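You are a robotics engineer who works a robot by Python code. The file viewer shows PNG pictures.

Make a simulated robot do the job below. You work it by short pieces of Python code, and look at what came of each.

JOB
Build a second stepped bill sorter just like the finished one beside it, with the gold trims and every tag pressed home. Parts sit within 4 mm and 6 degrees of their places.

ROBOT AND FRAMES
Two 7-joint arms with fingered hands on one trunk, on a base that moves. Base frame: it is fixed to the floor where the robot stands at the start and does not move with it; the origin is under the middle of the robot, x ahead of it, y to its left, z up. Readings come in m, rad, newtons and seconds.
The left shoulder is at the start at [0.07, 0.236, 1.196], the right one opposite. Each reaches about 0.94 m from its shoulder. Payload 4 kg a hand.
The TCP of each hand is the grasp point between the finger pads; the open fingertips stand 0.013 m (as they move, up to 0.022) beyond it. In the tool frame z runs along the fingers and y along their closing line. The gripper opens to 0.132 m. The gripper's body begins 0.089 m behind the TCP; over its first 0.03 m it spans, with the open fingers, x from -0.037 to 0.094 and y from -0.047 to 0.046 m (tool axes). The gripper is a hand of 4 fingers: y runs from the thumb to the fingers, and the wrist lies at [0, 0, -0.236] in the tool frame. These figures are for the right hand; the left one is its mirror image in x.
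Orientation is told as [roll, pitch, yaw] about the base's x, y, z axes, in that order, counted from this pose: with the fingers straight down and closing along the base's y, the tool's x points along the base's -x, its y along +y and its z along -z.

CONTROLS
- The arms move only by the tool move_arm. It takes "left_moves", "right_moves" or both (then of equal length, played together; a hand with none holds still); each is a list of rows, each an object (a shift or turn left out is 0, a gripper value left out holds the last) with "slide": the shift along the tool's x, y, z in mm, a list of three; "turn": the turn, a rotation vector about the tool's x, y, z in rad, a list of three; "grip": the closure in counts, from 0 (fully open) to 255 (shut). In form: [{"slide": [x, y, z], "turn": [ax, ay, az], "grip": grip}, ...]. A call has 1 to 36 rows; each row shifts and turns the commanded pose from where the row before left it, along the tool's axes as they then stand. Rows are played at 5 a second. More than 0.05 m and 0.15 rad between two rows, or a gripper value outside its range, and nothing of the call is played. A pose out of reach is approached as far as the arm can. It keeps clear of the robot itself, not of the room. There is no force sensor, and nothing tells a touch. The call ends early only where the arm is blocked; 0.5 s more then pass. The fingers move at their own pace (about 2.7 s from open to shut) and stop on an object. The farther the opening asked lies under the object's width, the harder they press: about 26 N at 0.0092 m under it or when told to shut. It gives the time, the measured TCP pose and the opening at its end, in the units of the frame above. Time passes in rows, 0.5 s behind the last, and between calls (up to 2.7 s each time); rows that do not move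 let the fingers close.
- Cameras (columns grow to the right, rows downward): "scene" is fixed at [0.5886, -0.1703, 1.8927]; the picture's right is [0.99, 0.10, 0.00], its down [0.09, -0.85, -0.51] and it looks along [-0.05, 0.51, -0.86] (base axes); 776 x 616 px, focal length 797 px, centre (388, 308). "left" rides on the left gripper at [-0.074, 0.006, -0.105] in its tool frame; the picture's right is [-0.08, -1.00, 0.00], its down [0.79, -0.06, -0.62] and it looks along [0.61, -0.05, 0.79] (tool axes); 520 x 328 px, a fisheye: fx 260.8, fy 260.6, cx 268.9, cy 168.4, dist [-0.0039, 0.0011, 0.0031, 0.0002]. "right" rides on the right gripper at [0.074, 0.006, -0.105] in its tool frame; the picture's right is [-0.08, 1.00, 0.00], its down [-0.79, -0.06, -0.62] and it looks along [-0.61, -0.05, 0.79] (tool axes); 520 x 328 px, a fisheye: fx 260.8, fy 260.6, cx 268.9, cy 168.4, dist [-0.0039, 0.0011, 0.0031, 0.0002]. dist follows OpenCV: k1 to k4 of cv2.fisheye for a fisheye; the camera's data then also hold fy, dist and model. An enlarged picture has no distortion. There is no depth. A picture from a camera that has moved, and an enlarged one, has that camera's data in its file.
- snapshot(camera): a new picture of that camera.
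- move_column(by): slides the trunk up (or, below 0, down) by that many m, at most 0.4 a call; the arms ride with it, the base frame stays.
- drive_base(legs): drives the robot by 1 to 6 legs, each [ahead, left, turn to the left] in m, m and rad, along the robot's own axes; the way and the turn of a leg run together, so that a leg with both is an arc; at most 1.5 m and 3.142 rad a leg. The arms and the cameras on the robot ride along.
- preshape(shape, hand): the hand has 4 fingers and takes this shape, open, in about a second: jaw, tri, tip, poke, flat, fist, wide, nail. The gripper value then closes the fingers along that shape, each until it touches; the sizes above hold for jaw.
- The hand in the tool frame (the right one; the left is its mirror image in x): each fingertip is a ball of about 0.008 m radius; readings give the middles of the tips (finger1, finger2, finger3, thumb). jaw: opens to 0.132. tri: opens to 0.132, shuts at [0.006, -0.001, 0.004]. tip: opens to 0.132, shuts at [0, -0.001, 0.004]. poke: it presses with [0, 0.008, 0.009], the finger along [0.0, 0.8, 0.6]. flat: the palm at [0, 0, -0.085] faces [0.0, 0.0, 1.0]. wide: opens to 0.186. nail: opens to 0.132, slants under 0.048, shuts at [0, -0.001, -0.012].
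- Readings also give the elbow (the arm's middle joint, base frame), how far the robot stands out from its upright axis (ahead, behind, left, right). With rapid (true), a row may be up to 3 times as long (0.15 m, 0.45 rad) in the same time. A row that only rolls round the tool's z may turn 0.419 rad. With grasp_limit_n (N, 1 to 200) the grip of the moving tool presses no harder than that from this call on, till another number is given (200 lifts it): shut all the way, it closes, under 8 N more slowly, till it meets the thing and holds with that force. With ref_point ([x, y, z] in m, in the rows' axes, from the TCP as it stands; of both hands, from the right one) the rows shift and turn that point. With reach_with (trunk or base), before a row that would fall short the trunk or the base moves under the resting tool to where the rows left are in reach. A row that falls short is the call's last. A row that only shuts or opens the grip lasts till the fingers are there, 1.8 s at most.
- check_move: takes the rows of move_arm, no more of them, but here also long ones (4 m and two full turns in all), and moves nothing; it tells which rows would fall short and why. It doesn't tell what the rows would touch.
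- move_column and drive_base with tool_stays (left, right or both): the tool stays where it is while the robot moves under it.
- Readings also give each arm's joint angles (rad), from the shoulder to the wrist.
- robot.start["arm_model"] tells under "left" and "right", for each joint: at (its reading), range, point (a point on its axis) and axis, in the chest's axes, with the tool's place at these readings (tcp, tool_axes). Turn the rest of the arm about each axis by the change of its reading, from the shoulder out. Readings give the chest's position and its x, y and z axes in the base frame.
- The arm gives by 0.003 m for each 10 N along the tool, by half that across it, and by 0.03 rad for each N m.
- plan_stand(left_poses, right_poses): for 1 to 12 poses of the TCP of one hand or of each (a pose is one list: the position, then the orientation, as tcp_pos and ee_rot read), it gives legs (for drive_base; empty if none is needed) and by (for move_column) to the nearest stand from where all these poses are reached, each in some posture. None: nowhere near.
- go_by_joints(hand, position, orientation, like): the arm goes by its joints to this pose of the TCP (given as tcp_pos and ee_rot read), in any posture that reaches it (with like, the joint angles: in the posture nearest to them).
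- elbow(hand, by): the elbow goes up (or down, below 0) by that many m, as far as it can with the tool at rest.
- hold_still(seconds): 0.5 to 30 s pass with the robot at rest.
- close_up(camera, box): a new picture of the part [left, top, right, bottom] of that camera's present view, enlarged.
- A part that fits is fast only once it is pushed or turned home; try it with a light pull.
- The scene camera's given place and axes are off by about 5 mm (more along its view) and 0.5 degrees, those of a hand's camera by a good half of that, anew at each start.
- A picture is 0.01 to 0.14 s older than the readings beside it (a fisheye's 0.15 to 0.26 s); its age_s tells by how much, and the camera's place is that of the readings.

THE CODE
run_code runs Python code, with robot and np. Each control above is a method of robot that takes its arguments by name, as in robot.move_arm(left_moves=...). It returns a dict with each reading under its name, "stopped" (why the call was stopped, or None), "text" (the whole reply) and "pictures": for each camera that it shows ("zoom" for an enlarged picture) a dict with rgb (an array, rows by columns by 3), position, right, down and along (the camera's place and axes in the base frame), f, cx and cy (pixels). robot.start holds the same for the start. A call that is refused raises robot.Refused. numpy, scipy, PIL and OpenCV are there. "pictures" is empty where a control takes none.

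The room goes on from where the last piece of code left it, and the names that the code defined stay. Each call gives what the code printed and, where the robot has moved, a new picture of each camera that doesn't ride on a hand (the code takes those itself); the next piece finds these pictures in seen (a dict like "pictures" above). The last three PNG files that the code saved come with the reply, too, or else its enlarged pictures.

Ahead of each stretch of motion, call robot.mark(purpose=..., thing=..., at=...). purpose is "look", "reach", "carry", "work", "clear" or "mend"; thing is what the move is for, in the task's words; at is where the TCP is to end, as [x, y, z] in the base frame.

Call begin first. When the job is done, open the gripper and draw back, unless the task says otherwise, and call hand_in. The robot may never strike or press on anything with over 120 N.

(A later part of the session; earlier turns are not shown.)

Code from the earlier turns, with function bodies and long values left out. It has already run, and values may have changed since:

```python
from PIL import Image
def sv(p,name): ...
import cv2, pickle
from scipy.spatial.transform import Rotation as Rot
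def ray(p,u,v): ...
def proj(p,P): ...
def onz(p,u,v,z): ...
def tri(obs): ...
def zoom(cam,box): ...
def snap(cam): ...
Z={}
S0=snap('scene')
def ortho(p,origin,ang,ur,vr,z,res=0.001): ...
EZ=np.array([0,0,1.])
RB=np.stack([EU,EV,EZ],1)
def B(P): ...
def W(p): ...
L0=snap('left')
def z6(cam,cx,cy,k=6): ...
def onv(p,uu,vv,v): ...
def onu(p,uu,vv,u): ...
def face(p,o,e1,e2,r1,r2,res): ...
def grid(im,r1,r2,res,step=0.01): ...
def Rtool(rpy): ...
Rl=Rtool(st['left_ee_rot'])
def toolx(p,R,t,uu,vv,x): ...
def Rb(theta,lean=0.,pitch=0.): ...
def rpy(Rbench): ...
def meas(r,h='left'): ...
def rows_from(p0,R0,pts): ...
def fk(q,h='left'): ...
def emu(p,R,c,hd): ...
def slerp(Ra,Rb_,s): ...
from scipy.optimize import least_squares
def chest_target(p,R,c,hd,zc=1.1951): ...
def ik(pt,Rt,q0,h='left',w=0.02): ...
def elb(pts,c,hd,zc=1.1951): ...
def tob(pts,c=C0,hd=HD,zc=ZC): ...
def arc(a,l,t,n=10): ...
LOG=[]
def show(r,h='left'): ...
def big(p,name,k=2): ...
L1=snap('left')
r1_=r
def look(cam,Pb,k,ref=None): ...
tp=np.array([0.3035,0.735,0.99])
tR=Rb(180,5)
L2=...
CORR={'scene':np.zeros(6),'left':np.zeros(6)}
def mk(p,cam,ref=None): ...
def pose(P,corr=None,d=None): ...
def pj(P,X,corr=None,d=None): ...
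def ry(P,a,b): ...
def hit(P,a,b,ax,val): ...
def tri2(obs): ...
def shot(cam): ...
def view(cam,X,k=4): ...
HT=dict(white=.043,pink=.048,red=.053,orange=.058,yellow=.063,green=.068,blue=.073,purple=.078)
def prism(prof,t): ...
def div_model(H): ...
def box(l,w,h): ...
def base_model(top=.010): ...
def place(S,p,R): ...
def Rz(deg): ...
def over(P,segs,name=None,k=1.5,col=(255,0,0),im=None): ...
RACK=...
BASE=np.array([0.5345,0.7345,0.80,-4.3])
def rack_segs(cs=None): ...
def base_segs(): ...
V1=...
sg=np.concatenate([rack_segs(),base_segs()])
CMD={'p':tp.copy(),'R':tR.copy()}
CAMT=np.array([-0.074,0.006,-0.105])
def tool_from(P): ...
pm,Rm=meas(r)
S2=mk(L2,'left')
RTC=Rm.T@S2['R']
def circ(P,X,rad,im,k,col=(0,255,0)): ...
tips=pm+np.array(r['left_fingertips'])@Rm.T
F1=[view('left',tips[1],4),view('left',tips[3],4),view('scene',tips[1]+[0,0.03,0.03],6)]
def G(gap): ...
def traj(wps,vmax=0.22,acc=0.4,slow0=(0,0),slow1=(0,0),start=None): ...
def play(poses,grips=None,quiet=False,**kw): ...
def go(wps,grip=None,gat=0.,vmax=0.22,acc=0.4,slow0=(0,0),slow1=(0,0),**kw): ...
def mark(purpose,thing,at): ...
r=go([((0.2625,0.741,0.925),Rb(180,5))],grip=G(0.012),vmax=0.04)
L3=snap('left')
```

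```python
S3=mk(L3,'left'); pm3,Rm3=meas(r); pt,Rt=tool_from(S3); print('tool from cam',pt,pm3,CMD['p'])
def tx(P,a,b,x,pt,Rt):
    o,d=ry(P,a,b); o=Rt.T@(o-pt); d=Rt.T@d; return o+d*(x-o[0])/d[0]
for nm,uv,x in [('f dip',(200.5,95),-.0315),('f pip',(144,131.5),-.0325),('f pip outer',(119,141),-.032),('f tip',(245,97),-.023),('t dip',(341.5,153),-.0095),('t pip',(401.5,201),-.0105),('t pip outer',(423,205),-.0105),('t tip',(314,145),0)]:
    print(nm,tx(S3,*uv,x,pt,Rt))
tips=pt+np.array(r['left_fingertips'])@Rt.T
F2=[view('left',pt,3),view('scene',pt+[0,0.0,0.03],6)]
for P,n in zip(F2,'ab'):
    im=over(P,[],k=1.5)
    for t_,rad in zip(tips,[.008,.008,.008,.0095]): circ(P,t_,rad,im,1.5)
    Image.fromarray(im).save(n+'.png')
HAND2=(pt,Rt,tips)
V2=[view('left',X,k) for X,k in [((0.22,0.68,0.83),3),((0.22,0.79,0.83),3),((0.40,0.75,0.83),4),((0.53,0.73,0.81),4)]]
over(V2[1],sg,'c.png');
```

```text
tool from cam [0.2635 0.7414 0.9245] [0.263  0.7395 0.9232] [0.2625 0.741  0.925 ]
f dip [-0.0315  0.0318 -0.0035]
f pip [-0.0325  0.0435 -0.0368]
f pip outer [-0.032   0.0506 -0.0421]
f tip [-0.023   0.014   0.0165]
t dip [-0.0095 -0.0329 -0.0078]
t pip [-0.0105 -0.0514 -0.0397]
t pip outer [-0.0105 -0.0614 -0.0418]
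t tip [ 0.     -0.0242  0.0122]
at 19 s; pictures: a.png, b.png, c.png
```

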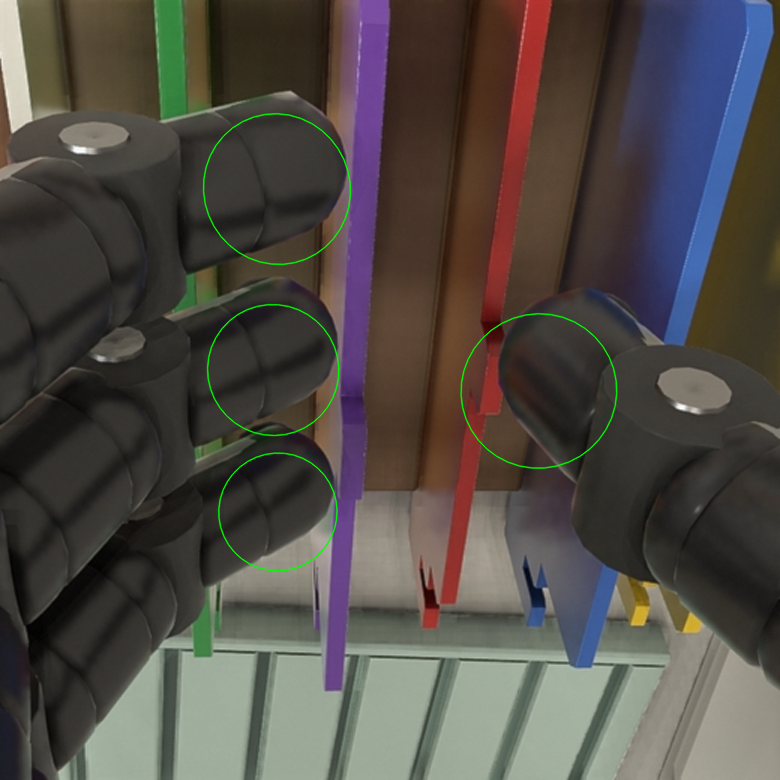

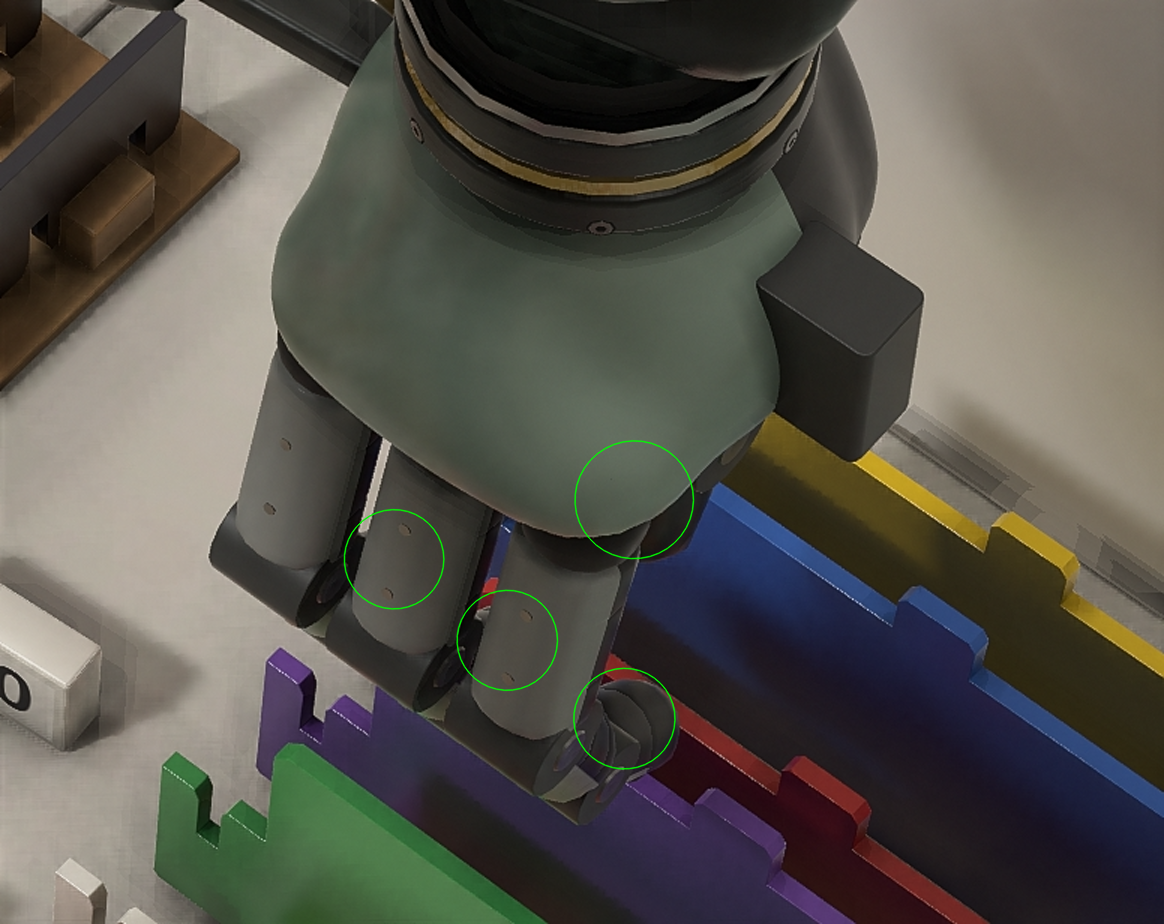

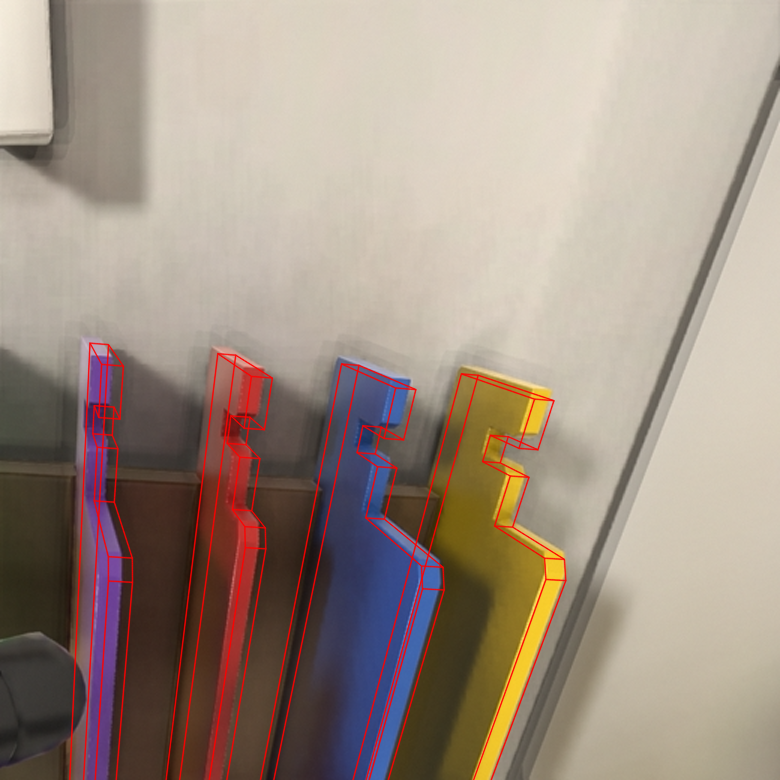

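```python
r=robot.snapshot(camera='left'); print(r.keys(), r['text']); print({k:v for k,v in r['pictures']['left'].items() if k!='rgb'})
print(np.abs(r['pictures']['left']['rgb'].astype(int)-L3['rgb']).mean())
big(r['pictures']['left'],'a.png')
```

```text
dict_keys(['stopped', 'text', 'taken', 'pictures']) taken
{'position': array([0.5762, 0.4815, 1.0286]), 'right': array([0.5148, 0.8532, 0.0839]), 'down': array([ 0.6421, -0.4487,  0.6217]), 'along': array([ 0.568 , -0.2661, -0.7788]), 'f': 260.8, 'cx': 268.9, 'cy': 168.4, 'fy': 260.6, 'dist': array([-0.0039,  0.0011,  0.0031,  0.0002]), 'model': 'fisheye', 'age_s': 0.187}
1.1218222326454035
at 19 s; pictures: a.png
```

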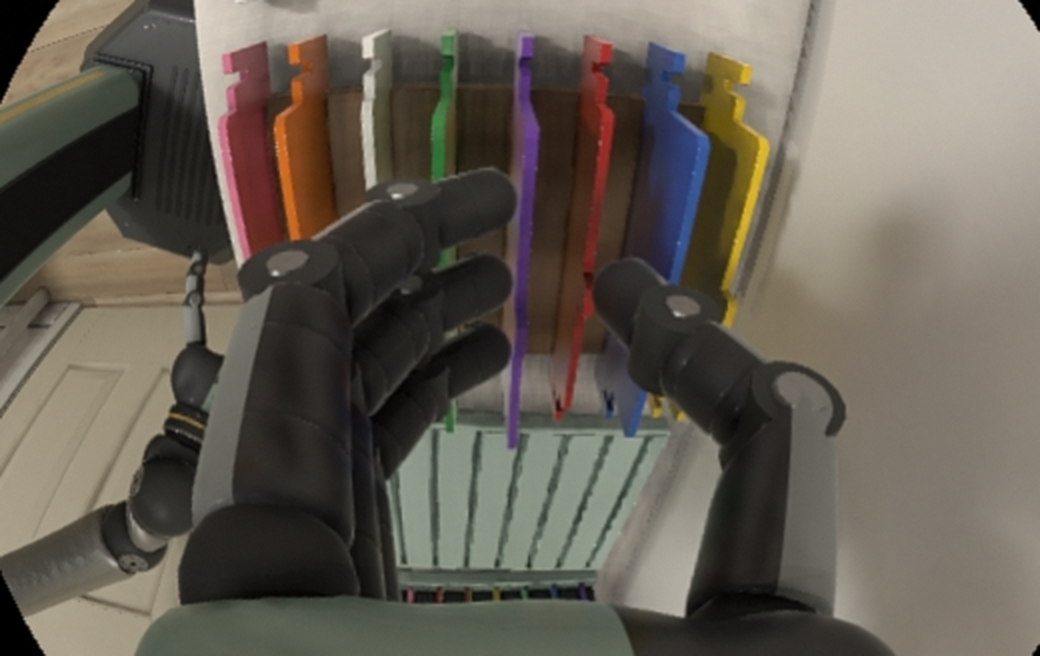

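```python
from scipy.ndimage import map_coordinates, gaussian_filter
def div_boxes(H): return [((-.072,-.002,0),(.072,.002,H-.001)),((-.008,-.002,0),(.008,.002,H+.01)),((-.095,-.002,0),(.095,.002,.023)),((-.0815,-.002,0),(.0815,.002,.037)),((.0865,-.002,0),(.095,.002,.037)),((-.095,-.002,0),(-.0865,.002,.037))]
def mkobj(segs,boxes,p,R): return dict(segs=segs,boxes=[(np.array(a),np.array(b)) for a,b in boxes],p=np.array(p,float),R=np.array(R,float))
def occluded(X,C,objs,caps=()):
    occ=np.zeros(len(X),bool)
    for o in objs:
        x=(X-o['p'])@o['R']; c=(C-o['p'])@o['R']; d=c-x; d=np.where(np.abs(d)<1e-9,1e-9,d)
        for a,b in o['boxes']:
            t1=(a+.0002-x)/d; t2=(b-.0002-x)/d
            tn=np.minimum(t1,t2).max(1); tf=np.maximum(t1,t2).min(1)
            occ|=(tn<tf)&(tf>0)&(tn<1)
    for a,b,rad in caps:
        for s in np.linspace(0,1,6):
            m=a+(b-a)*s; d=C-X; t=np.clip(((m-X)*d).sum(1)/(d*d).sum(1),0,1)
            occ|=np.linalg.norm(X+d*t[:,None]-m,axis=1)<rad
    return occ
def hand_caps(pt,Rt,gap,m=0.003,tip_only=False):
    g=gap/2; f=min(1,gap/0.132); caps=[]
    lerp=lambda a,b:np.array(a)+(np.array(b)-np.array(a))*f
    for x in (-.023,0,.023):
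        ch=[np.array([x,.008+g,.005]),lerp([x,.026,-.006],[x,.060,-.022]),lerp([x,.042,-.037],[x,.05,-.052]),np.array([x,.028,-.088])]
        caps+=[(ch[i],ch[i+1],.0095+m+.002*(i>0)) for i in range(3)]
    ch=[np.array([0,-.01-g,.004]),lerp([0,-.026,-.008],[0,-.064,-.02]),lerp([0,-.048,-.04],[0,-.051,-.047]),np.array([0,-.03,-.085])]
    caps+=[(ch[i],ch[i+1],.0105+m+.002*(i>0)) for i in range(3)]
    caps+=[(np.array([0,-.015,-.11]),np.array([0,.015,-.11]),.04),(np.array([0,0,-.13]),np.array([0,0,-.30]),.045)]
    return [(pt+Rt@a,pt+Rt@b,r_) for a,b,r_ in caps]
def samples(segs,step=0.003,trim=0.0012):
    X=[];D=[]
    for a,b in segs:
        L=np.linalg.norm(b-a)
        if L<2.5*trim: continue
        n=max(2,int(L/step)); n=min(n,30)
        for s in np.linspace(trim/L,1-trim/L,n): X.append(a+(b-a)*s); D.append((b-a)/L)
    return np.array(X),np.array(D)
def find_edges(P,o,objs,rng_mm,thr=3.5,keep=None):
    Xl,Dl=o.get('smp') or samples(o['segs']); X=Xl@o['R'].T+o['p']; D=Dl@o['R'].T; C,R=pose(P)
    q=pj(P,X); t=pj(P,X+D*1e-3)-q; tl=np.linalg.norm(t,axis=1); t/=np.maximum(tl,1e-9)[:,None]; n=np.stack([-t[:,1],t[:,0]],1)
    dist=np.linalg.norm(X-C,axis=1); ppm=P['f']/dist/1000; h,w=P['rgb'].shape[:2]
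    ok=(q[:,0]>12)&(q[:,0]<w-12)&(q[:,1]>12)&(q[:,1]<h-12)&((X-C)@R[:,2]>0.02)&(tl>0.3*ppm)
    if keep is not None: ok&=keep(Xl)
    ok[ok]=~occluded(X[ok],C,objs,P.get('caps',()))
    if not ok.any(): return None
    Xl,q,t,n,ppm=Xl[ok],q[ok],t[ok],n[ok],ppm[ok]
    if 'sm' not in P: P['sm']=gaussian_filter(np.sqrt(P['rgb'].astype(np.float32)/255+0.02)*255,(0.9,0.9,0))
    N=int(np.ceil(rng_mm*ppm.max()))+2; ks=np.arange(-N,N+.01,.5); prof=0
    for j in (-2,0,2):
        xy=q[:,None]+ks[None,:,None]*n[:,None]+j*t[:,None]
        prof=prof+np.stack([map_coordinates(P['sm'][...,c],[xy[...,1],xy[...,0]],order=1,mode='nearest') for c in range(3)],-1)/3
    g=np.linalg.norm(prof[:,2:]-prof[:,:-2],axis=-1)/np.sqrt(3); kk=ks[1:-1]
    pk=np.zeros_like(g,bool); pk[:,1:-1]=(g[:,1:-1]>=g[:,:-2])&(g[:,1:-1]>g[:,2:])&(g[:,1:-1]>thr)
    dm=kk[None]/ppm[:,None]; sc=np.where(pk&(np.abs(dm)<rng_mm),np.sqrt(g)*np.exp(-0.5*(dm/(rng_mm*0.6))**2),0)
    i=np.clip(sc.argmax(1),1,g.shape[1]-2); ar=np.arange(len(i)); good=sc[ar,i]>0
    a,b,c=g[ar,i-1],g[ar,i],g[ar,i+1]; off=kk[i]+0.25*(a-c)/np.where(np.abs(a-2*b+c)>1e-6,a-2*b+c,-1)
    if not good.any(): return None
    return dict(Xl=Xl[good],q=(q+off[:,None]*n)[good],n=n[good],ppm=ppm[good],tot=len(good))
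def eres(P,E,p,R,corr=None,d=None): return ((pj(P,E['Xl']@R.T+p,corr,d)-E['q'])*E['n']).sum(1)/E['ppm']
def over2(P,show_objs,objs,name=None,k=1.5,col=(255,0,0),im=None):
    if im is None: im=cv2.resize(P['rgb'],None,fx=k,fy=k,interpolation=cv2.INTER_CUBIC)
    C,R=pose(P)
    for o in show_objs:
        Xl=np.concatenate([a+np.linspace(0,1,max(3,int(np.linalg.norm(b-a)/0.0012)))[:,None]*(b-a) for a,b in o['segs']])
        X=Xl@o['R'].T+o['p']; X=X[(X-C)@R[:,2]>0.02]; X=X[~occluded(X,C,objs,P.get('caps',()))]
        for q in (pj(P,X)+.5)*k-.5:
            if 0<q[0]<im.shape[1] and 0<q[1]<im.shape[0]: cv2.circle(im,(int(q[0]*16),int(q[1]*16)),14,col,-1,cv2.LINE_AA,4)
    if name: Image.fromarray(im).save(name)
    return im
O={c:mkobj(div_model(HT[c]),div_boxes(HT[c]),RACK[c],np.eye(3)) for c in RACK}
O['bars']=mkobj(np.zeros((0,2,3)),[((-.07,-.03+.028*i+.0045,0),(.07,-.03+.028*i+.0275,.012)) for i in range(9)],RACK['pink'],np.eye(3))
O['base']=mkobj(base_model(),[((-.1,-.113,0),(.1,.113,.0095))],BASE[:3],Rz(BASE[3]))
SP=[mk(Z[k],'scene',S0) for k in ['k1','k2','k3','base','b1','b2']]
for P in V1: P['caps']=hand_caps(*tool_from(P),0.132)
for P in V2: P['caps']=hand_caps(*tool_from(P),0.018)
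over2(SP[0],[O[c] for c in RACK],O.values(),'a.png'); over2(SP[2],[O[c] for c in RACK]+[O['base']],O.values(),'b.png'); over2(SP[4],[O['base']],O.values(),'c.png');
```

```text
at 19 s; pictures: a.png, b.png, c.png
```

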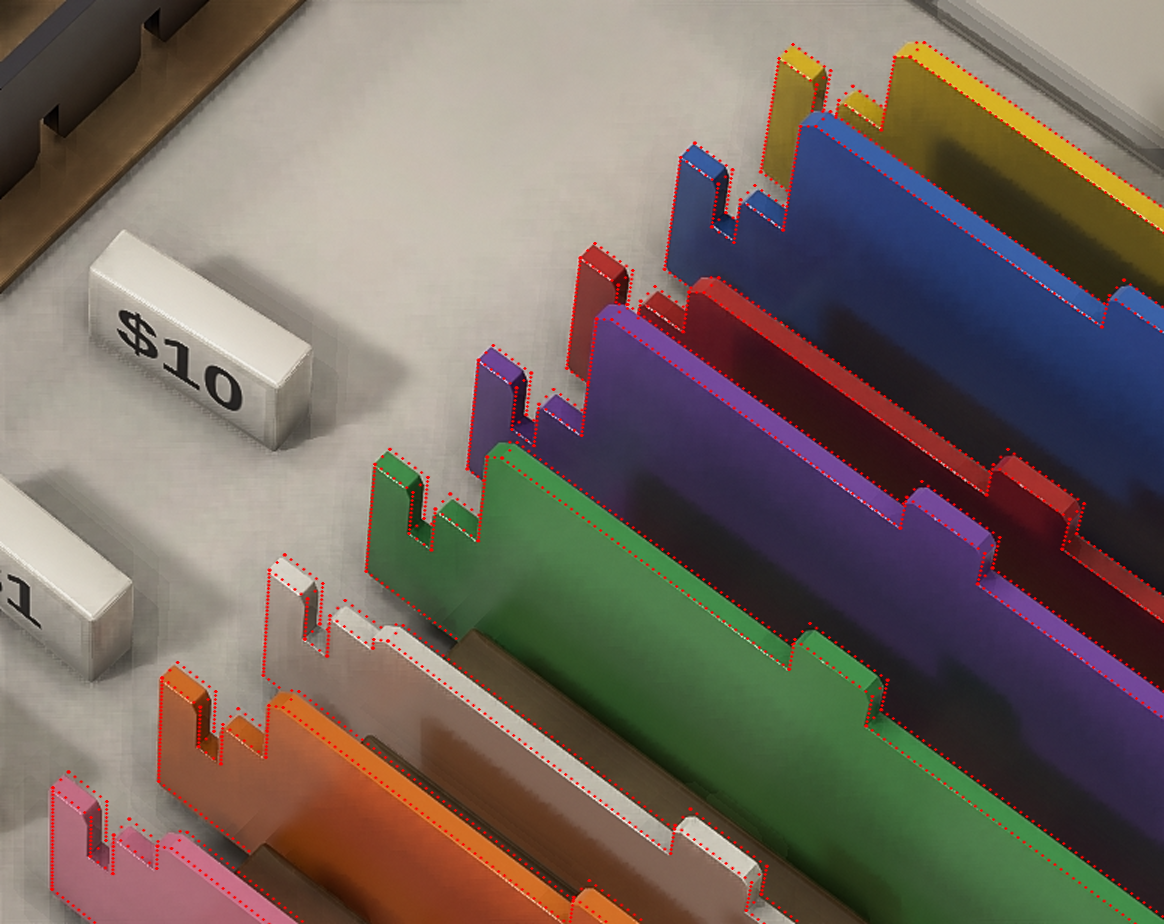

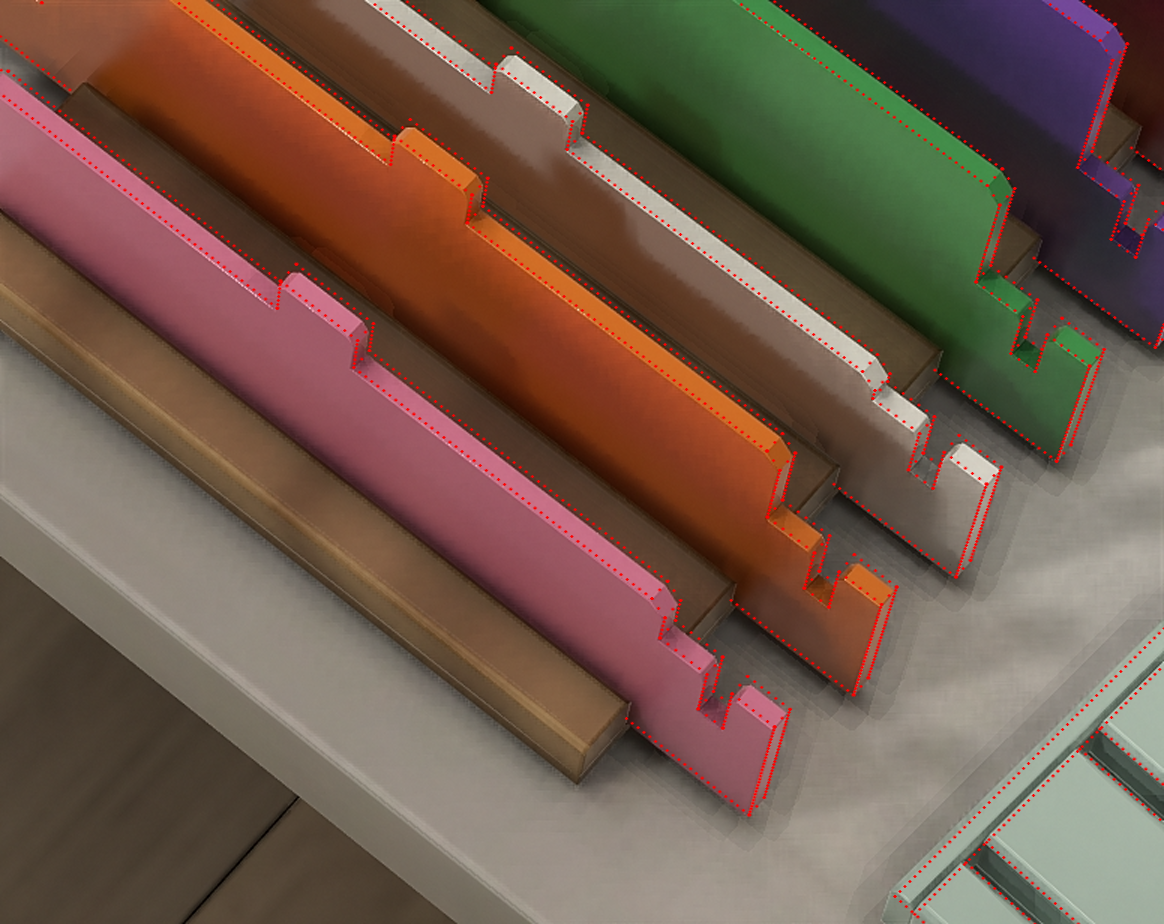

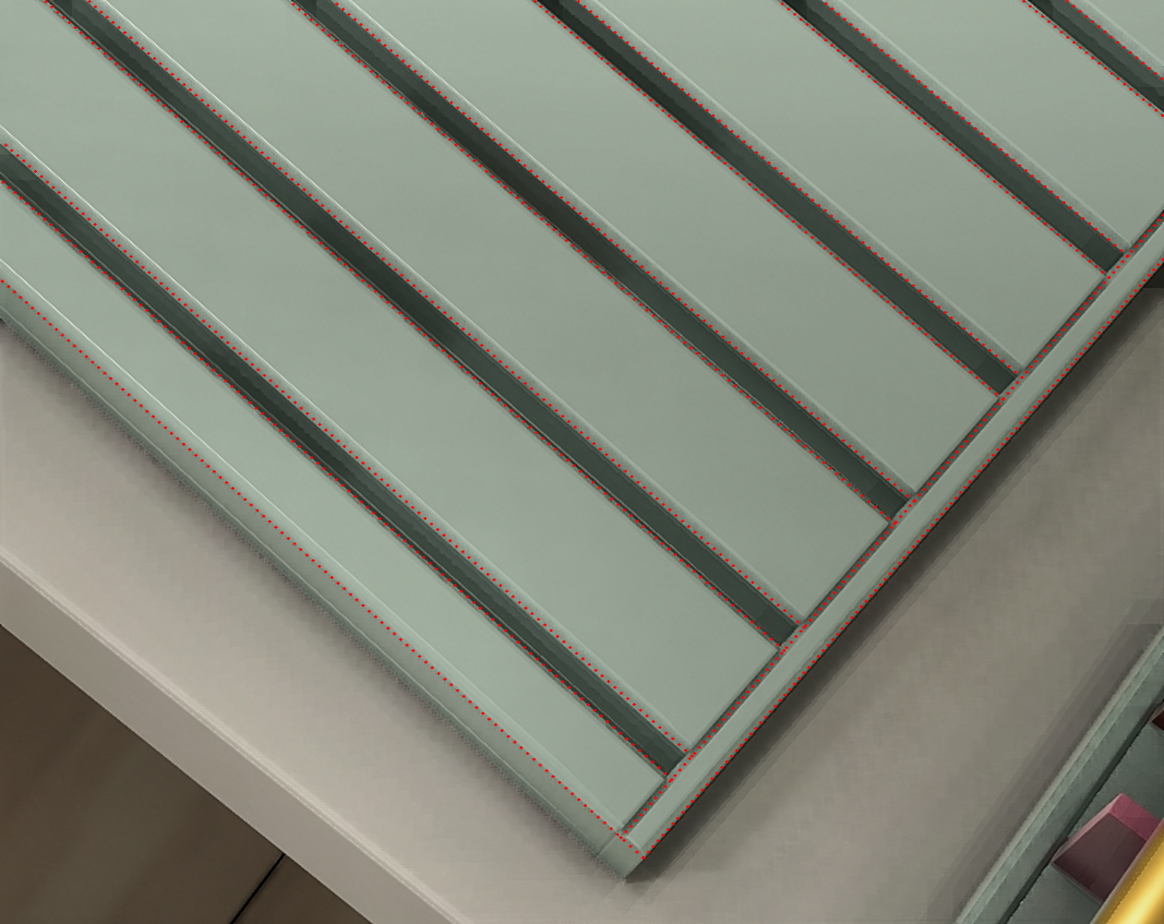

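```python
def base_model(top=.0085):
    S=[]
    for i in range(8):
        y=(i-3.5)*.028
        for s in (-1,1): S.append([(-.094,y+s*.0025,top),(.094,y+s*.0025,top)])
    for s in (-1,1):
        S+= [[(s*.0958,-.11,top),(s*.0958,.11,top)]]
    return np.array(S)
O['base']['segs']=base_model()
# coarse start for the hand camera from the overlays: things appear 2.5 mm further to the front
groups=[V1,V2]; names=list(RACK)
x=np.zeros(12+12+1+16+4+1)
def unpack(x):
    cs,cl=x[0:6]*1e-3,x[6:12]*1e-3; ds=[x[12:18]*1e-3,x[18:24]*1e-3]; zt=0.8+x[24]*1e-3
    ps={c:(np.array([RACK[c][0]+x[25+2*i]*1e-3,RACK[c][1]+x[26+2*i]*1e-3,zt]),np.eye(3)) for i,c in enumerate(names)}
    ps['base']=(np.array([BASE[0]+x[41]*1e-3,BASE[1]+x[42]*1e-3,zt+x[43]*1e-3]),Rz(BASE[3]+x[44]*.1))
    Ry=Rz(x[45]*.1); c0=np.array([.3036,.729,0])
    for c in names: ps[c]=(Ry@(ps[c][0]-c0)+c0,Ry)
    return cs,cl,ds,ps
def apply(x):
    cs,cl,ds,ps=unpack(x); CORR['scene']=cs; CORR['left']=cl
    for g,d in zip(groups,ds):
        for P in g: P['d']=d
    for c in ps: O[c]['p'],O[c]['R']=ps[c]
sig=np.r_[5,5,5,8.7,8.7,8.7, 1.5,1.5,1.5,4.5,4.5,4.5, [.6,.6,.6,1,1,1]*2, 10,[5]*16,5,5,3,10,10]
for o in O.values():
    if len(o['segs']): o['smp']=samples(o['segs'],0.005)
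x[6]=1.5
for it,rng in enumerate([2.0,1.5,1.2,1.0,0.8]):
    apply(x); obs=[]
    for P,gi in [(P,None) for P in SP]+[(P,0) for P in V1]+[(P,1) for P in V2]:
        for c in names+['base']:
            E=find_edges(P,O[c],O.values(),rng)
            if E: obs.append((P,gi,c,E))
    def f(x):
        cs,cl,ds,ps=unpack(x); out=[]
        for P,gi,c,E in obs:
            e=eres(P,E,*ps[c],cs if gi is None else cl,np.zeros(6) if gi is None else ds[gi])/0.3
            out.append(np.sign(e)*np.sqrt(np.log1p(e*e))*0.35)
        return np.r_[np.concatenate(out),x/sig]
    s=least_squares(f,x,max_nfev=12); x=s.x; apply(x)
    print(it,sum(len(E['q']) for *_,E in obs),[round(float(np.median(np.abs(np.concatenate([eres(P,E,O[c]['p'],O[c]['R']) for P,g,c,E in obs if g==gi])))),2) for gi in (None,0,1)])
print('scene',x[:6],'left',x[6:12],'d',x[12:24],'zt',x[24],'yaw',x[45]*.1)
for c in names+['base']: print(c,O[c]['p'])
print(BASE[3]+x[44]*.1)
so=[O[c] for c in names+['base']]
over2(V1[2],so,O.values(),'a.png'); over2(V2[1],so,O.values(),'b.png'); over2(V2[2],so,O.values(),'c.png');
```

```text
0 4530 [0.09, 0.18, 0.17]
1 4894 [0.08, 0.15, 0.12]
2 4822 [0.08, 0.15, 0.11]
3 4714 [0.07, 0.14, 0.11]
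4 4551 [0.07, 0.13, 0.11]
scene [ 1.5877 -2.1857 -0.9214 -1.4484 -2.3721 -2.7718] left [ 0.7377  0.2604  0.572   1.3558 -0.9267  1.5629] d [ 0.3244 -0.3509  0.0706  0.38    0.0846  0.3142 -0.2064  0.3926  0.0209 -0.3131 -0.1304 -0.2371] zt 2.0586850869138913 yaw 0.22153109585819922
pink [0.3032 0.6292 0.8021]
orange [0.3031 0.6573 0.8021]
white [0.303  0.6853 0.8021]
green [0.3029 0.7134 0.8021]
purple [0.3028 0.7415 0.8021]
red [0.3027 0.7695 0.8021]
blue [0.3026 0.7976 0.8021]
yellow [0.3026 0.8256 0.8021]
base [0.5345 0.7345 0.8021]
-4.3
at 19 s; pictures: a.png, b.png, c.png
```

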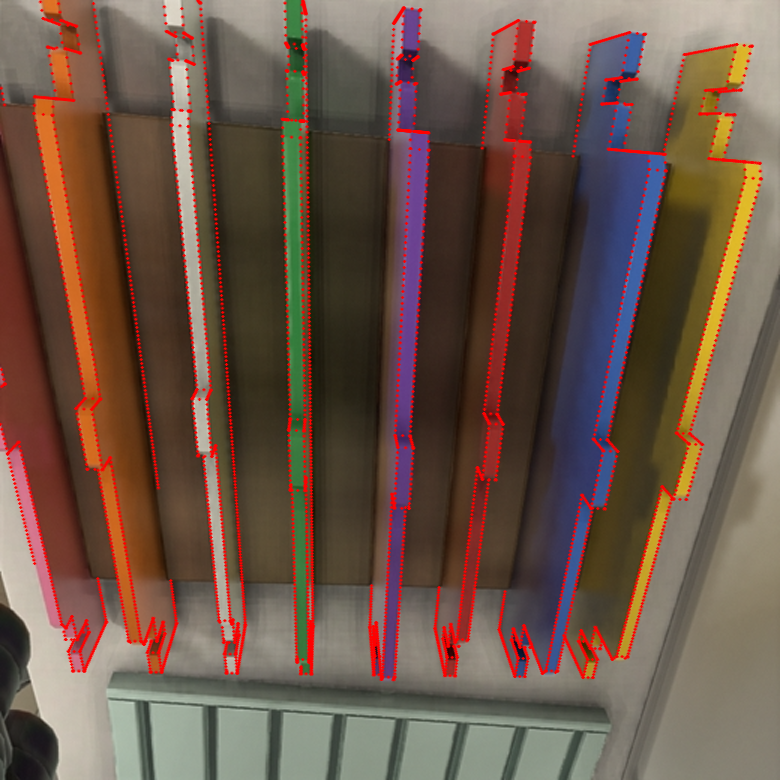

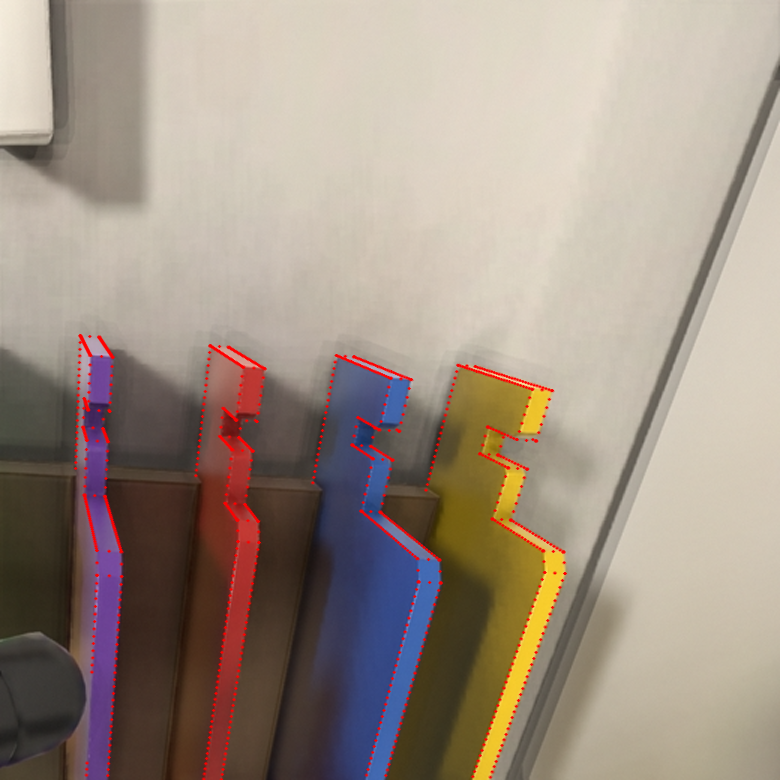

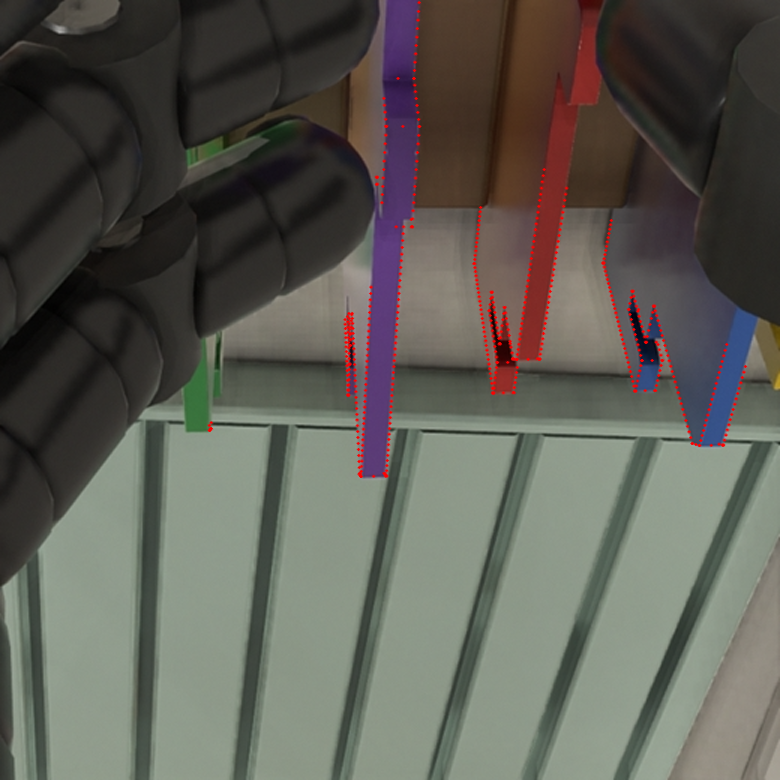

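```python
O['base']['boxes']=[(np.array([-.1,-.113,0]),np.array([.1,.113,.008]))]
x[41]=-0.5; x[42]=-1; x[44]=2
for it,rng in enumerate([2.0,1.5,1.2,1.0,0.8]):
    apply(x); obs=[]
    for P,gi in [(P,None) for P in SP]+[(P,0) for P in V1]+[(P,1) for P in V2]:
        for c in names+['base']:
            E=find_edges(P,O[c],O.values(),rng)
            if E: obs.append((P,gi,c,E))
    s=least_squares(f,x,max_nfev=12); x=s.x; apply(x)
    print(it,sum(len(E['q']) for *_,E in obs),[round(float(np.median(np.abs(np.concatenate([eres(P,E,O[c]['p'],O[c]['R']) for P,g,c,E in obs if g==gi])))),2) for gi in (None,0,1)])
print('scene',x[:6],'left',x[6:12],'d',x[12:24],'zt',x[24],'yaw',x[45]*.1)
for c in names+['base']: print(c,O[c]['p'])
print(BASE[3]+x[44]*.1)
so=[O[c] for c in names+['base']]
over2(V1[3],so,O.values(),'a.png',k=2); over2(SP[5],so,O.values(),'b.png'); over2(V2[3],so,O.values(),'c.png',k=2);
```

```text
0 7329 [0.12, 0.18, 0.14]
1 7302 [0.11, 0.18, 0.13]
2 7200 [0.11, 0.18, 0.12]
3 7064 [0.11, 0.17, 0.12]
4 6784 [0.1, 0.15, 0.11]
scene [ 3.4926 -1.5402 -0.0998 -0.7801 -3.819  -2.0986] left [ 0.7511  0.3148  0.5084  1.0316 -1.6066  2.1733] d [ 0.3242 -0.393   0.1048  0.2684  0.0794  0.2105 -0.204   0.4433 -0.0235 -0.2175 -0.1588 -0.1032] zt 2.4594626020759556 yaw 0.17451524380066943
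pink [0.3031 0.6292 0.8025]
orange [0.3031 0.6573 0.8025]
white [0.303  0.6853 0.8025]
green [0.3029 0.7133 0.8025]
purple [0.3028 0.7414 0.8025]
red [0.3028 0.7693 0.8025]
blue [0.3027 0.7974 0.8025]
yellow [0.3027 0.8253 0.8025]
base [0.5329 0.7341 0.804 ]
-4.209918591703607
at 19 s; pictures: a.png, b.png, c.png
```

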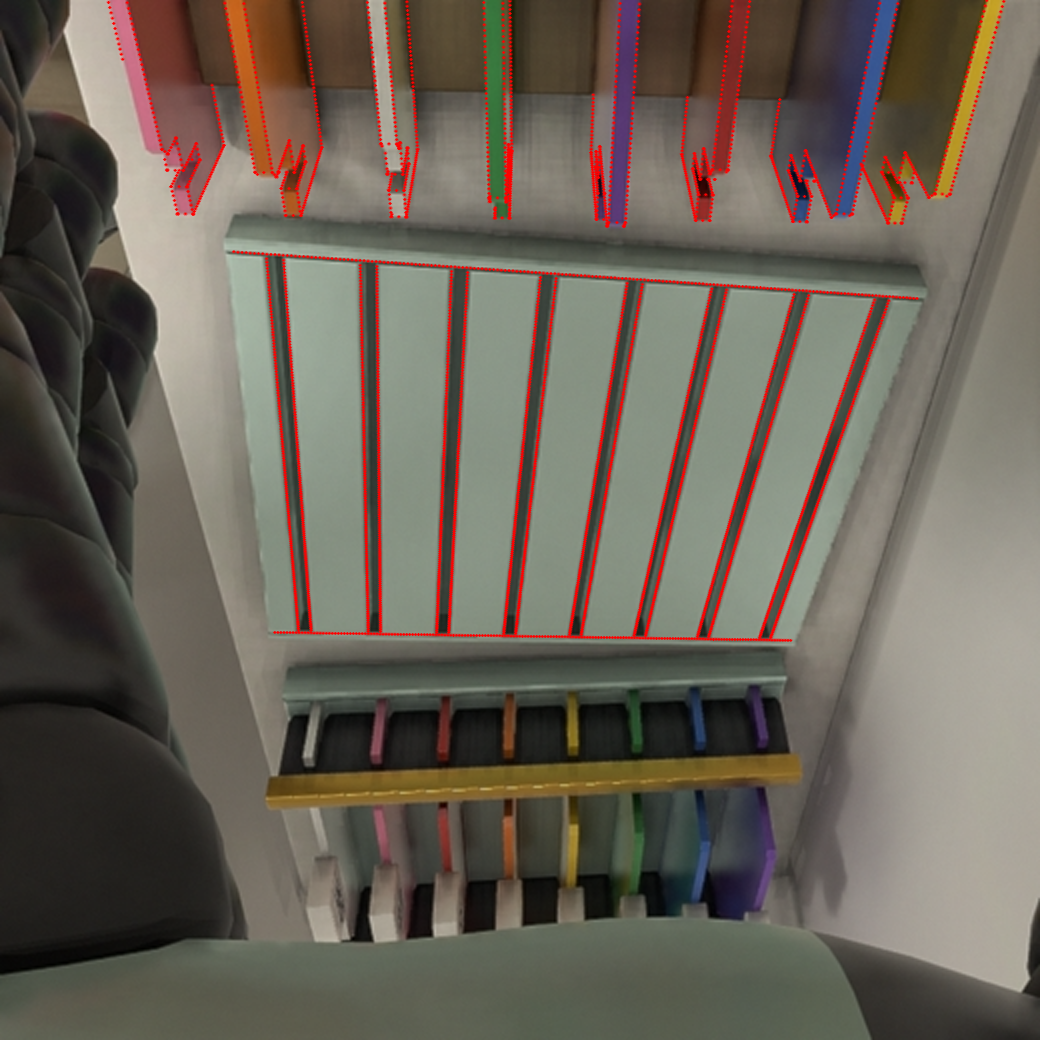

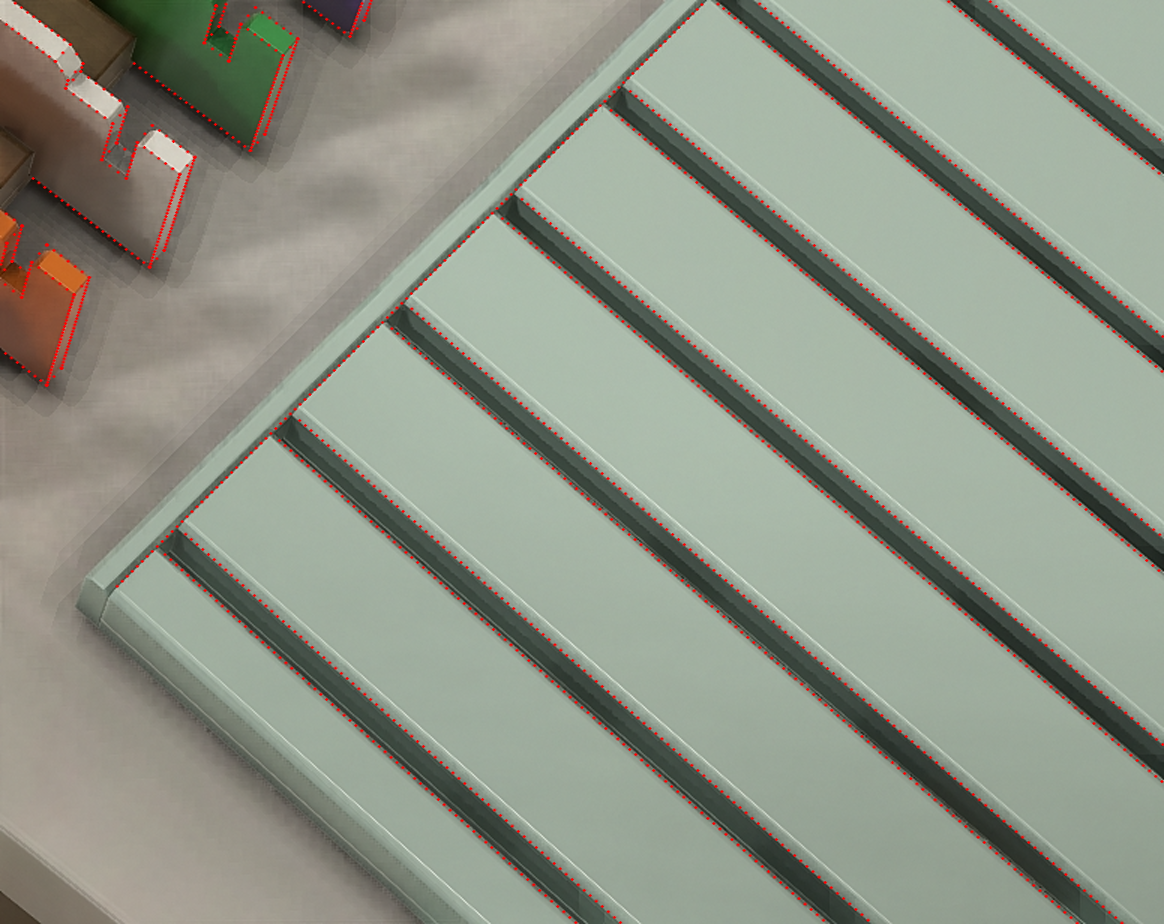

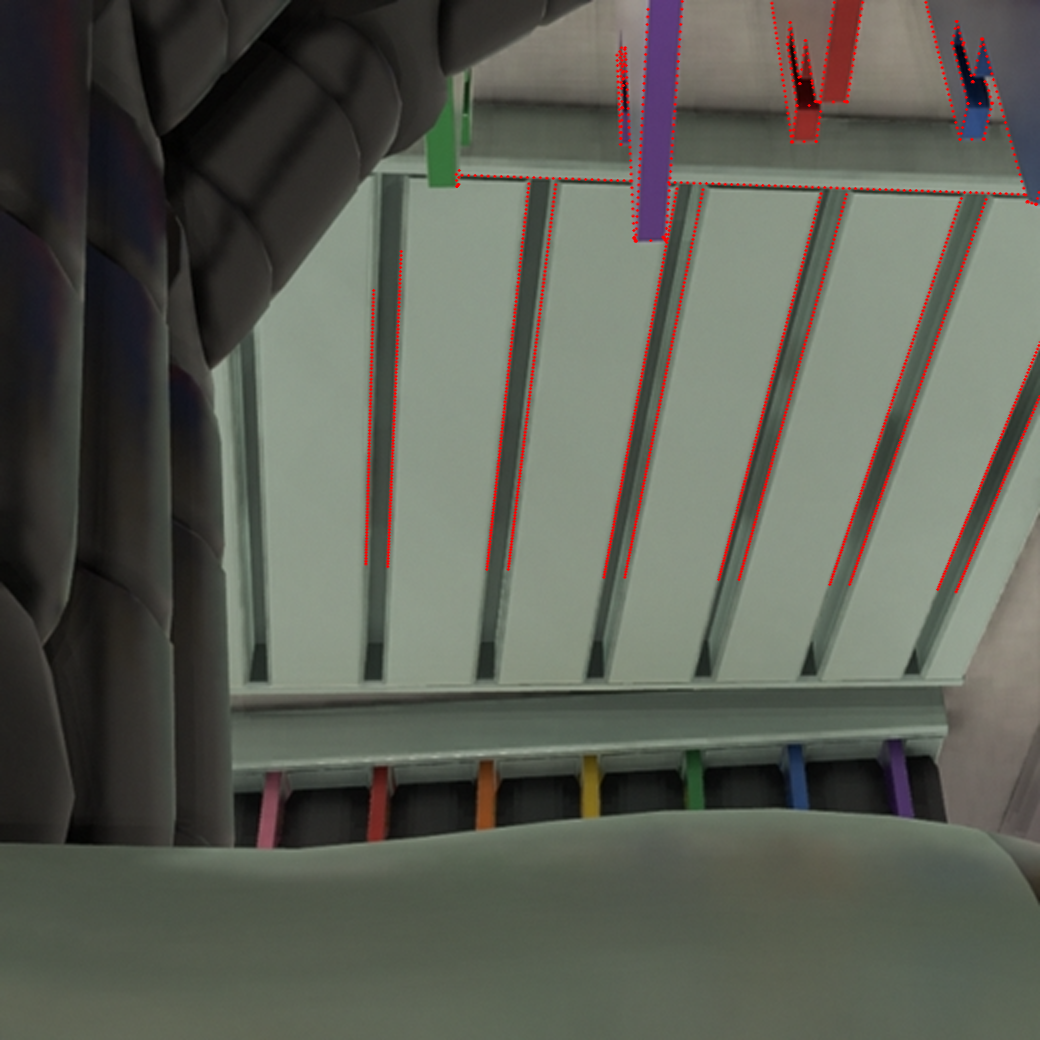

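```python
Rba=O['base']['R']; pba=O['base']['p']
Pz=view('left',pba+Rba@[.096,-.028,.006],6); Pz['d']=V2[0]['d']
def face2(P,o,e1,e2,r1,r2,res,step=0.005):
    a=np.arange(r1[0],r1[1],res); b=np.arange(r2[1],r2[0],-res); A,Bb=np.meshgrid(a,b)
    q=pj(P,np.asarray(o)+A[...,None]*np.asarray(e1)+Bb[...,None]*np.asarray(e2)).astype(np.float32)
    return grid(cv2.remap(P['rgb'],q[...,0],q[...,1],cv2.INTER_CUBIC),r1,r2,res,step)
o=pba+Rba@[.0958,0,0]; o[2]=0.8025
a=face2(Pz,o,Rba[:,1],EZ,(-.08,.02),(-.005,.02),0.00008)
o=pba+Rba@[-.1,0,0]; o[2]=0.8025
b=face2(V2[2]if False else V1[0],o,Rba[:,1],EZ,(-.12,-.02),(-.005,.02),0.00008)
Image.fromarray(np.vstack([np.array(a),np.array(b)])).save('a.png')
# shelf back edge and wall
for P in (V2[1],): 
    for uv in [(500,68),(420,275)]: print('edge',hit(P,*uv,2,0.8025))
face2(V2[1],(0,0,.8025),(1,0,0),(0,1,0),(.13,.27),(.83,.90),0.00015).save('b.png')
face2(mk(Z['ra2'],'scene',S0),(0,0,.8025),(1,0,0),(0,1,0),(.0,.14),(.83,.90),0.00015).save('c.png')
```

```text
edge [0.1611 0.8681 0.8025]
edge [0.2142 0.8673 0.8025]
at 19 s; pictures: a.png, b.png, c.png
```

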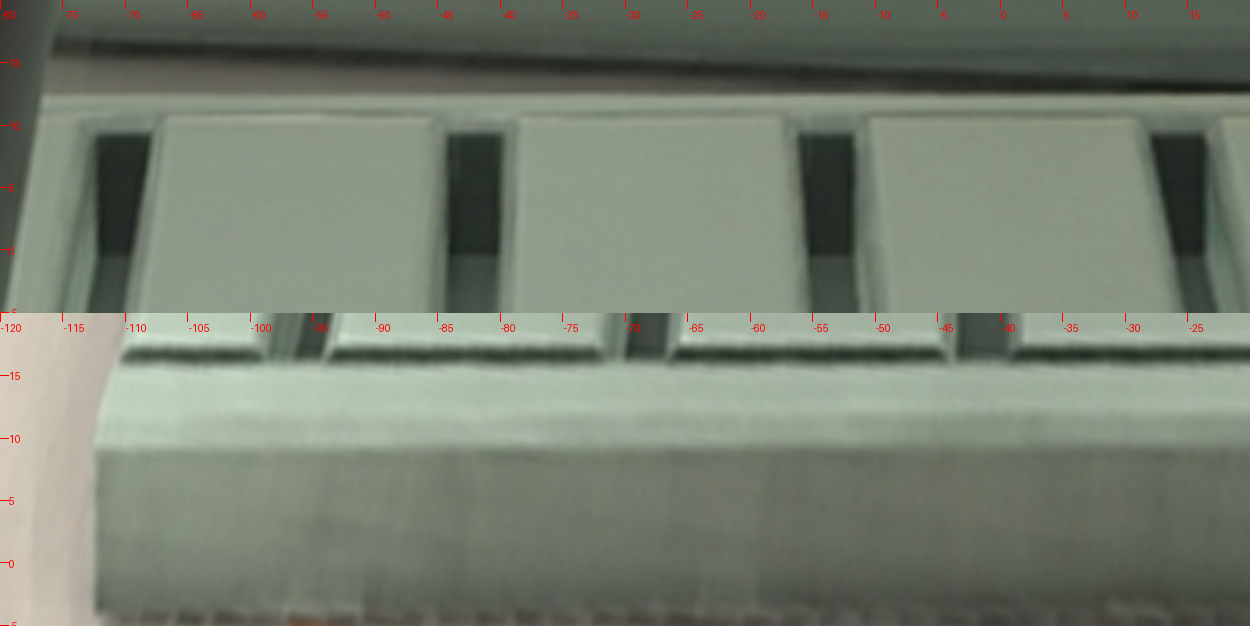

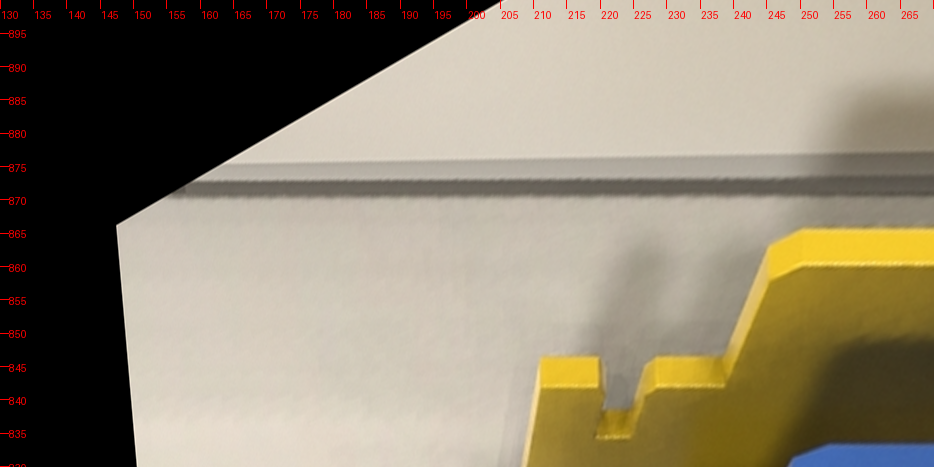

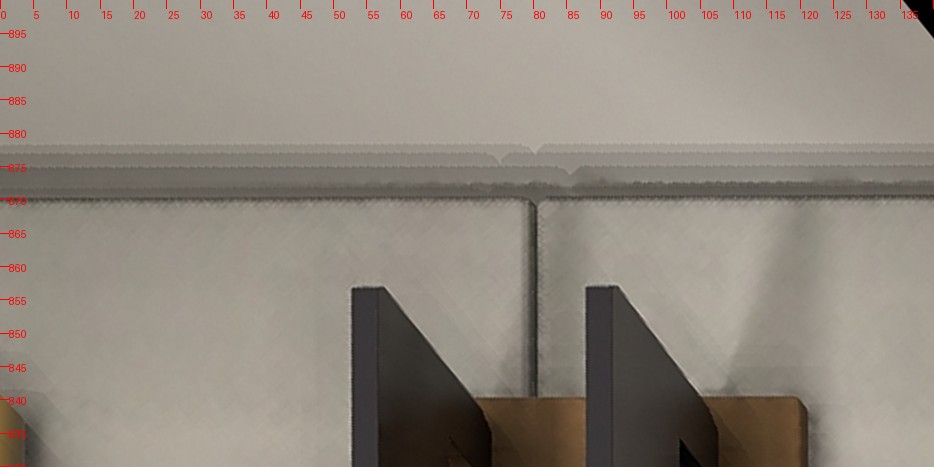

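```python
ZF=0.8025
def tool_act(P):
    """actual tool pose: nominal mount, with this picture's pose correction"""
    Rs=P['Rs']; d=P['d']; Rc=Rs@Rot.from_rotvec(d[3:]).as_matrix(); C=P['C']+Rs@d[:3]
    Rt=Rc@RTC.T; return C-Rt@CAMT,Rt
# better nominal mount rotation: average of several readings
RTC=Rot.from_matrix([Rm.T@S2['R'],Rm3.T@S3['R'],(RB.T@Rl).T@mk(L0,'left')['R'],meas(r1_)[1].T@mk(L1,'left')['R']]).mean().as_matrix()
print(tool_act(V1[0])[0]-tp, tool_act(V2[0])[0]-CMD['p'])
def robust(e,s=0.3,w=0.35): e=e/s; return np.sign(e)*np.sqrt(np.log1p(e*e))*w
def localize(Ps,static,rngs=(2.0,1.2,0.8),extra=()):
    d=Ps[0]['d'].copy()*1e3; objs=list(O.values())+list(extra)
    for rng in rngs:
        for P in Ps: P['d']=d*1e-3
        obs=[(P,c,find_edges(P,O[c],objs,rng)) for P in Ps for c in static]; obs=[o for o in obs if o[2]]
        fn=lambda d: np.r_[np.concatenate([robust(eres(P,E,O[c]['p'],O[c]['R'],None,d*1e-3)) for P,c,E in obs]),d/np.array([.8,.8,.8,1.2,1.2,1.2])]
        d=least_squares(fn,d,max_nfev=10).x
    for P in Ps: P['d']=d*1e-3
    e=np.concatenate([eres(P,E,O[c]['p'],O[c]['R']) for P,c,E in obs])
    p,R=tool_act(Ps[0]); print('localize d',np.round(d,2),'n',len(e),'med %.2f'%np.median(np.abs(e)),'act-cmd mm',np.round((p-CMD['p'])*1e3,2),'deg',np.round(np.degrees(Rot.from_matrix(R@CMD['R'].T).as_rotvec()),2))
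    return p,R
PIN=np.array([0,-0.0003,0.0045])
def tcp_for(pinch,R): return np.asarray(pinch)-R@PIN
def still(n,grip=None,**kw): return play([(CMD['p'],CMD['R'])]*n,[grip]*n,**kw)
Rg=Rb(180.2,1); pin=O['purple']['p']+O['purple']['R']@[0.042,0,0.078-0.0065]; pg=tcp_for(pin,Rg)-[0.0008,0,0]
mark('reach','purple divider',pg)
poses,fr=traj([(pg+[0,0,0.036],Rg,0.012),(pg,Rg)],vmax=0.12,slow1=(0.022,0.035))
r=play(poses+[poses[-1]],[G(0.010)]*(len(poses)+1)); print(r['left_fingertips'])
Vg=[view('left',X,k) for X,k in [(pin,3),((0.27,0.74,0.85),2.5)]]
for P in Vg: P['caps']=hand_caps(*tool_from(P),0.010)
pa,Ra=localize(Vg,names+['base'])
im=over2(Vg[0],[O[c] for c in names],O.values())
for t_,rad in zip(pa+np.array(r['left_fingertips'])@Ra.T,[.008,.008,.008,.0095]): circ(Vg[0],t_,rad,im,1.5)
Image.fromarray(im).save('a.png'); Sg=view('scene',pin,6); over2(Sg,[],[], 'b.png',k=1);
```

```text
[0.0011 0.0008 0.0007] [ 0.0015  0.0002 -0.0001]
t 21.6 stop None tcp [0.3461 0.7411 0.8789] dev mm [2.  0.  0.4] rot dev deg [ 0.2   0.12 -0.14] gap 0.0093 q [ 1.74  0.74 -2.13  1.84 -1.11 -0.02 -0.13]
[[-0.0237, 0.0134, 0.005], [-0.0005, 0.0126, 0.0057], [0.0231, 0.0134, 0.0048], [0.0006, -0.0138, 0.0039]]
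localize d [-0.18 -0.37 -0.18  0.13 -0.15 -0.01] n 30 med 0.14 act-cmd mm [-1.18 -0.34  0.46] deg [ 0.22  0.19 -0.22]
at 22 s; pictures: scene, a.png, b.png
```

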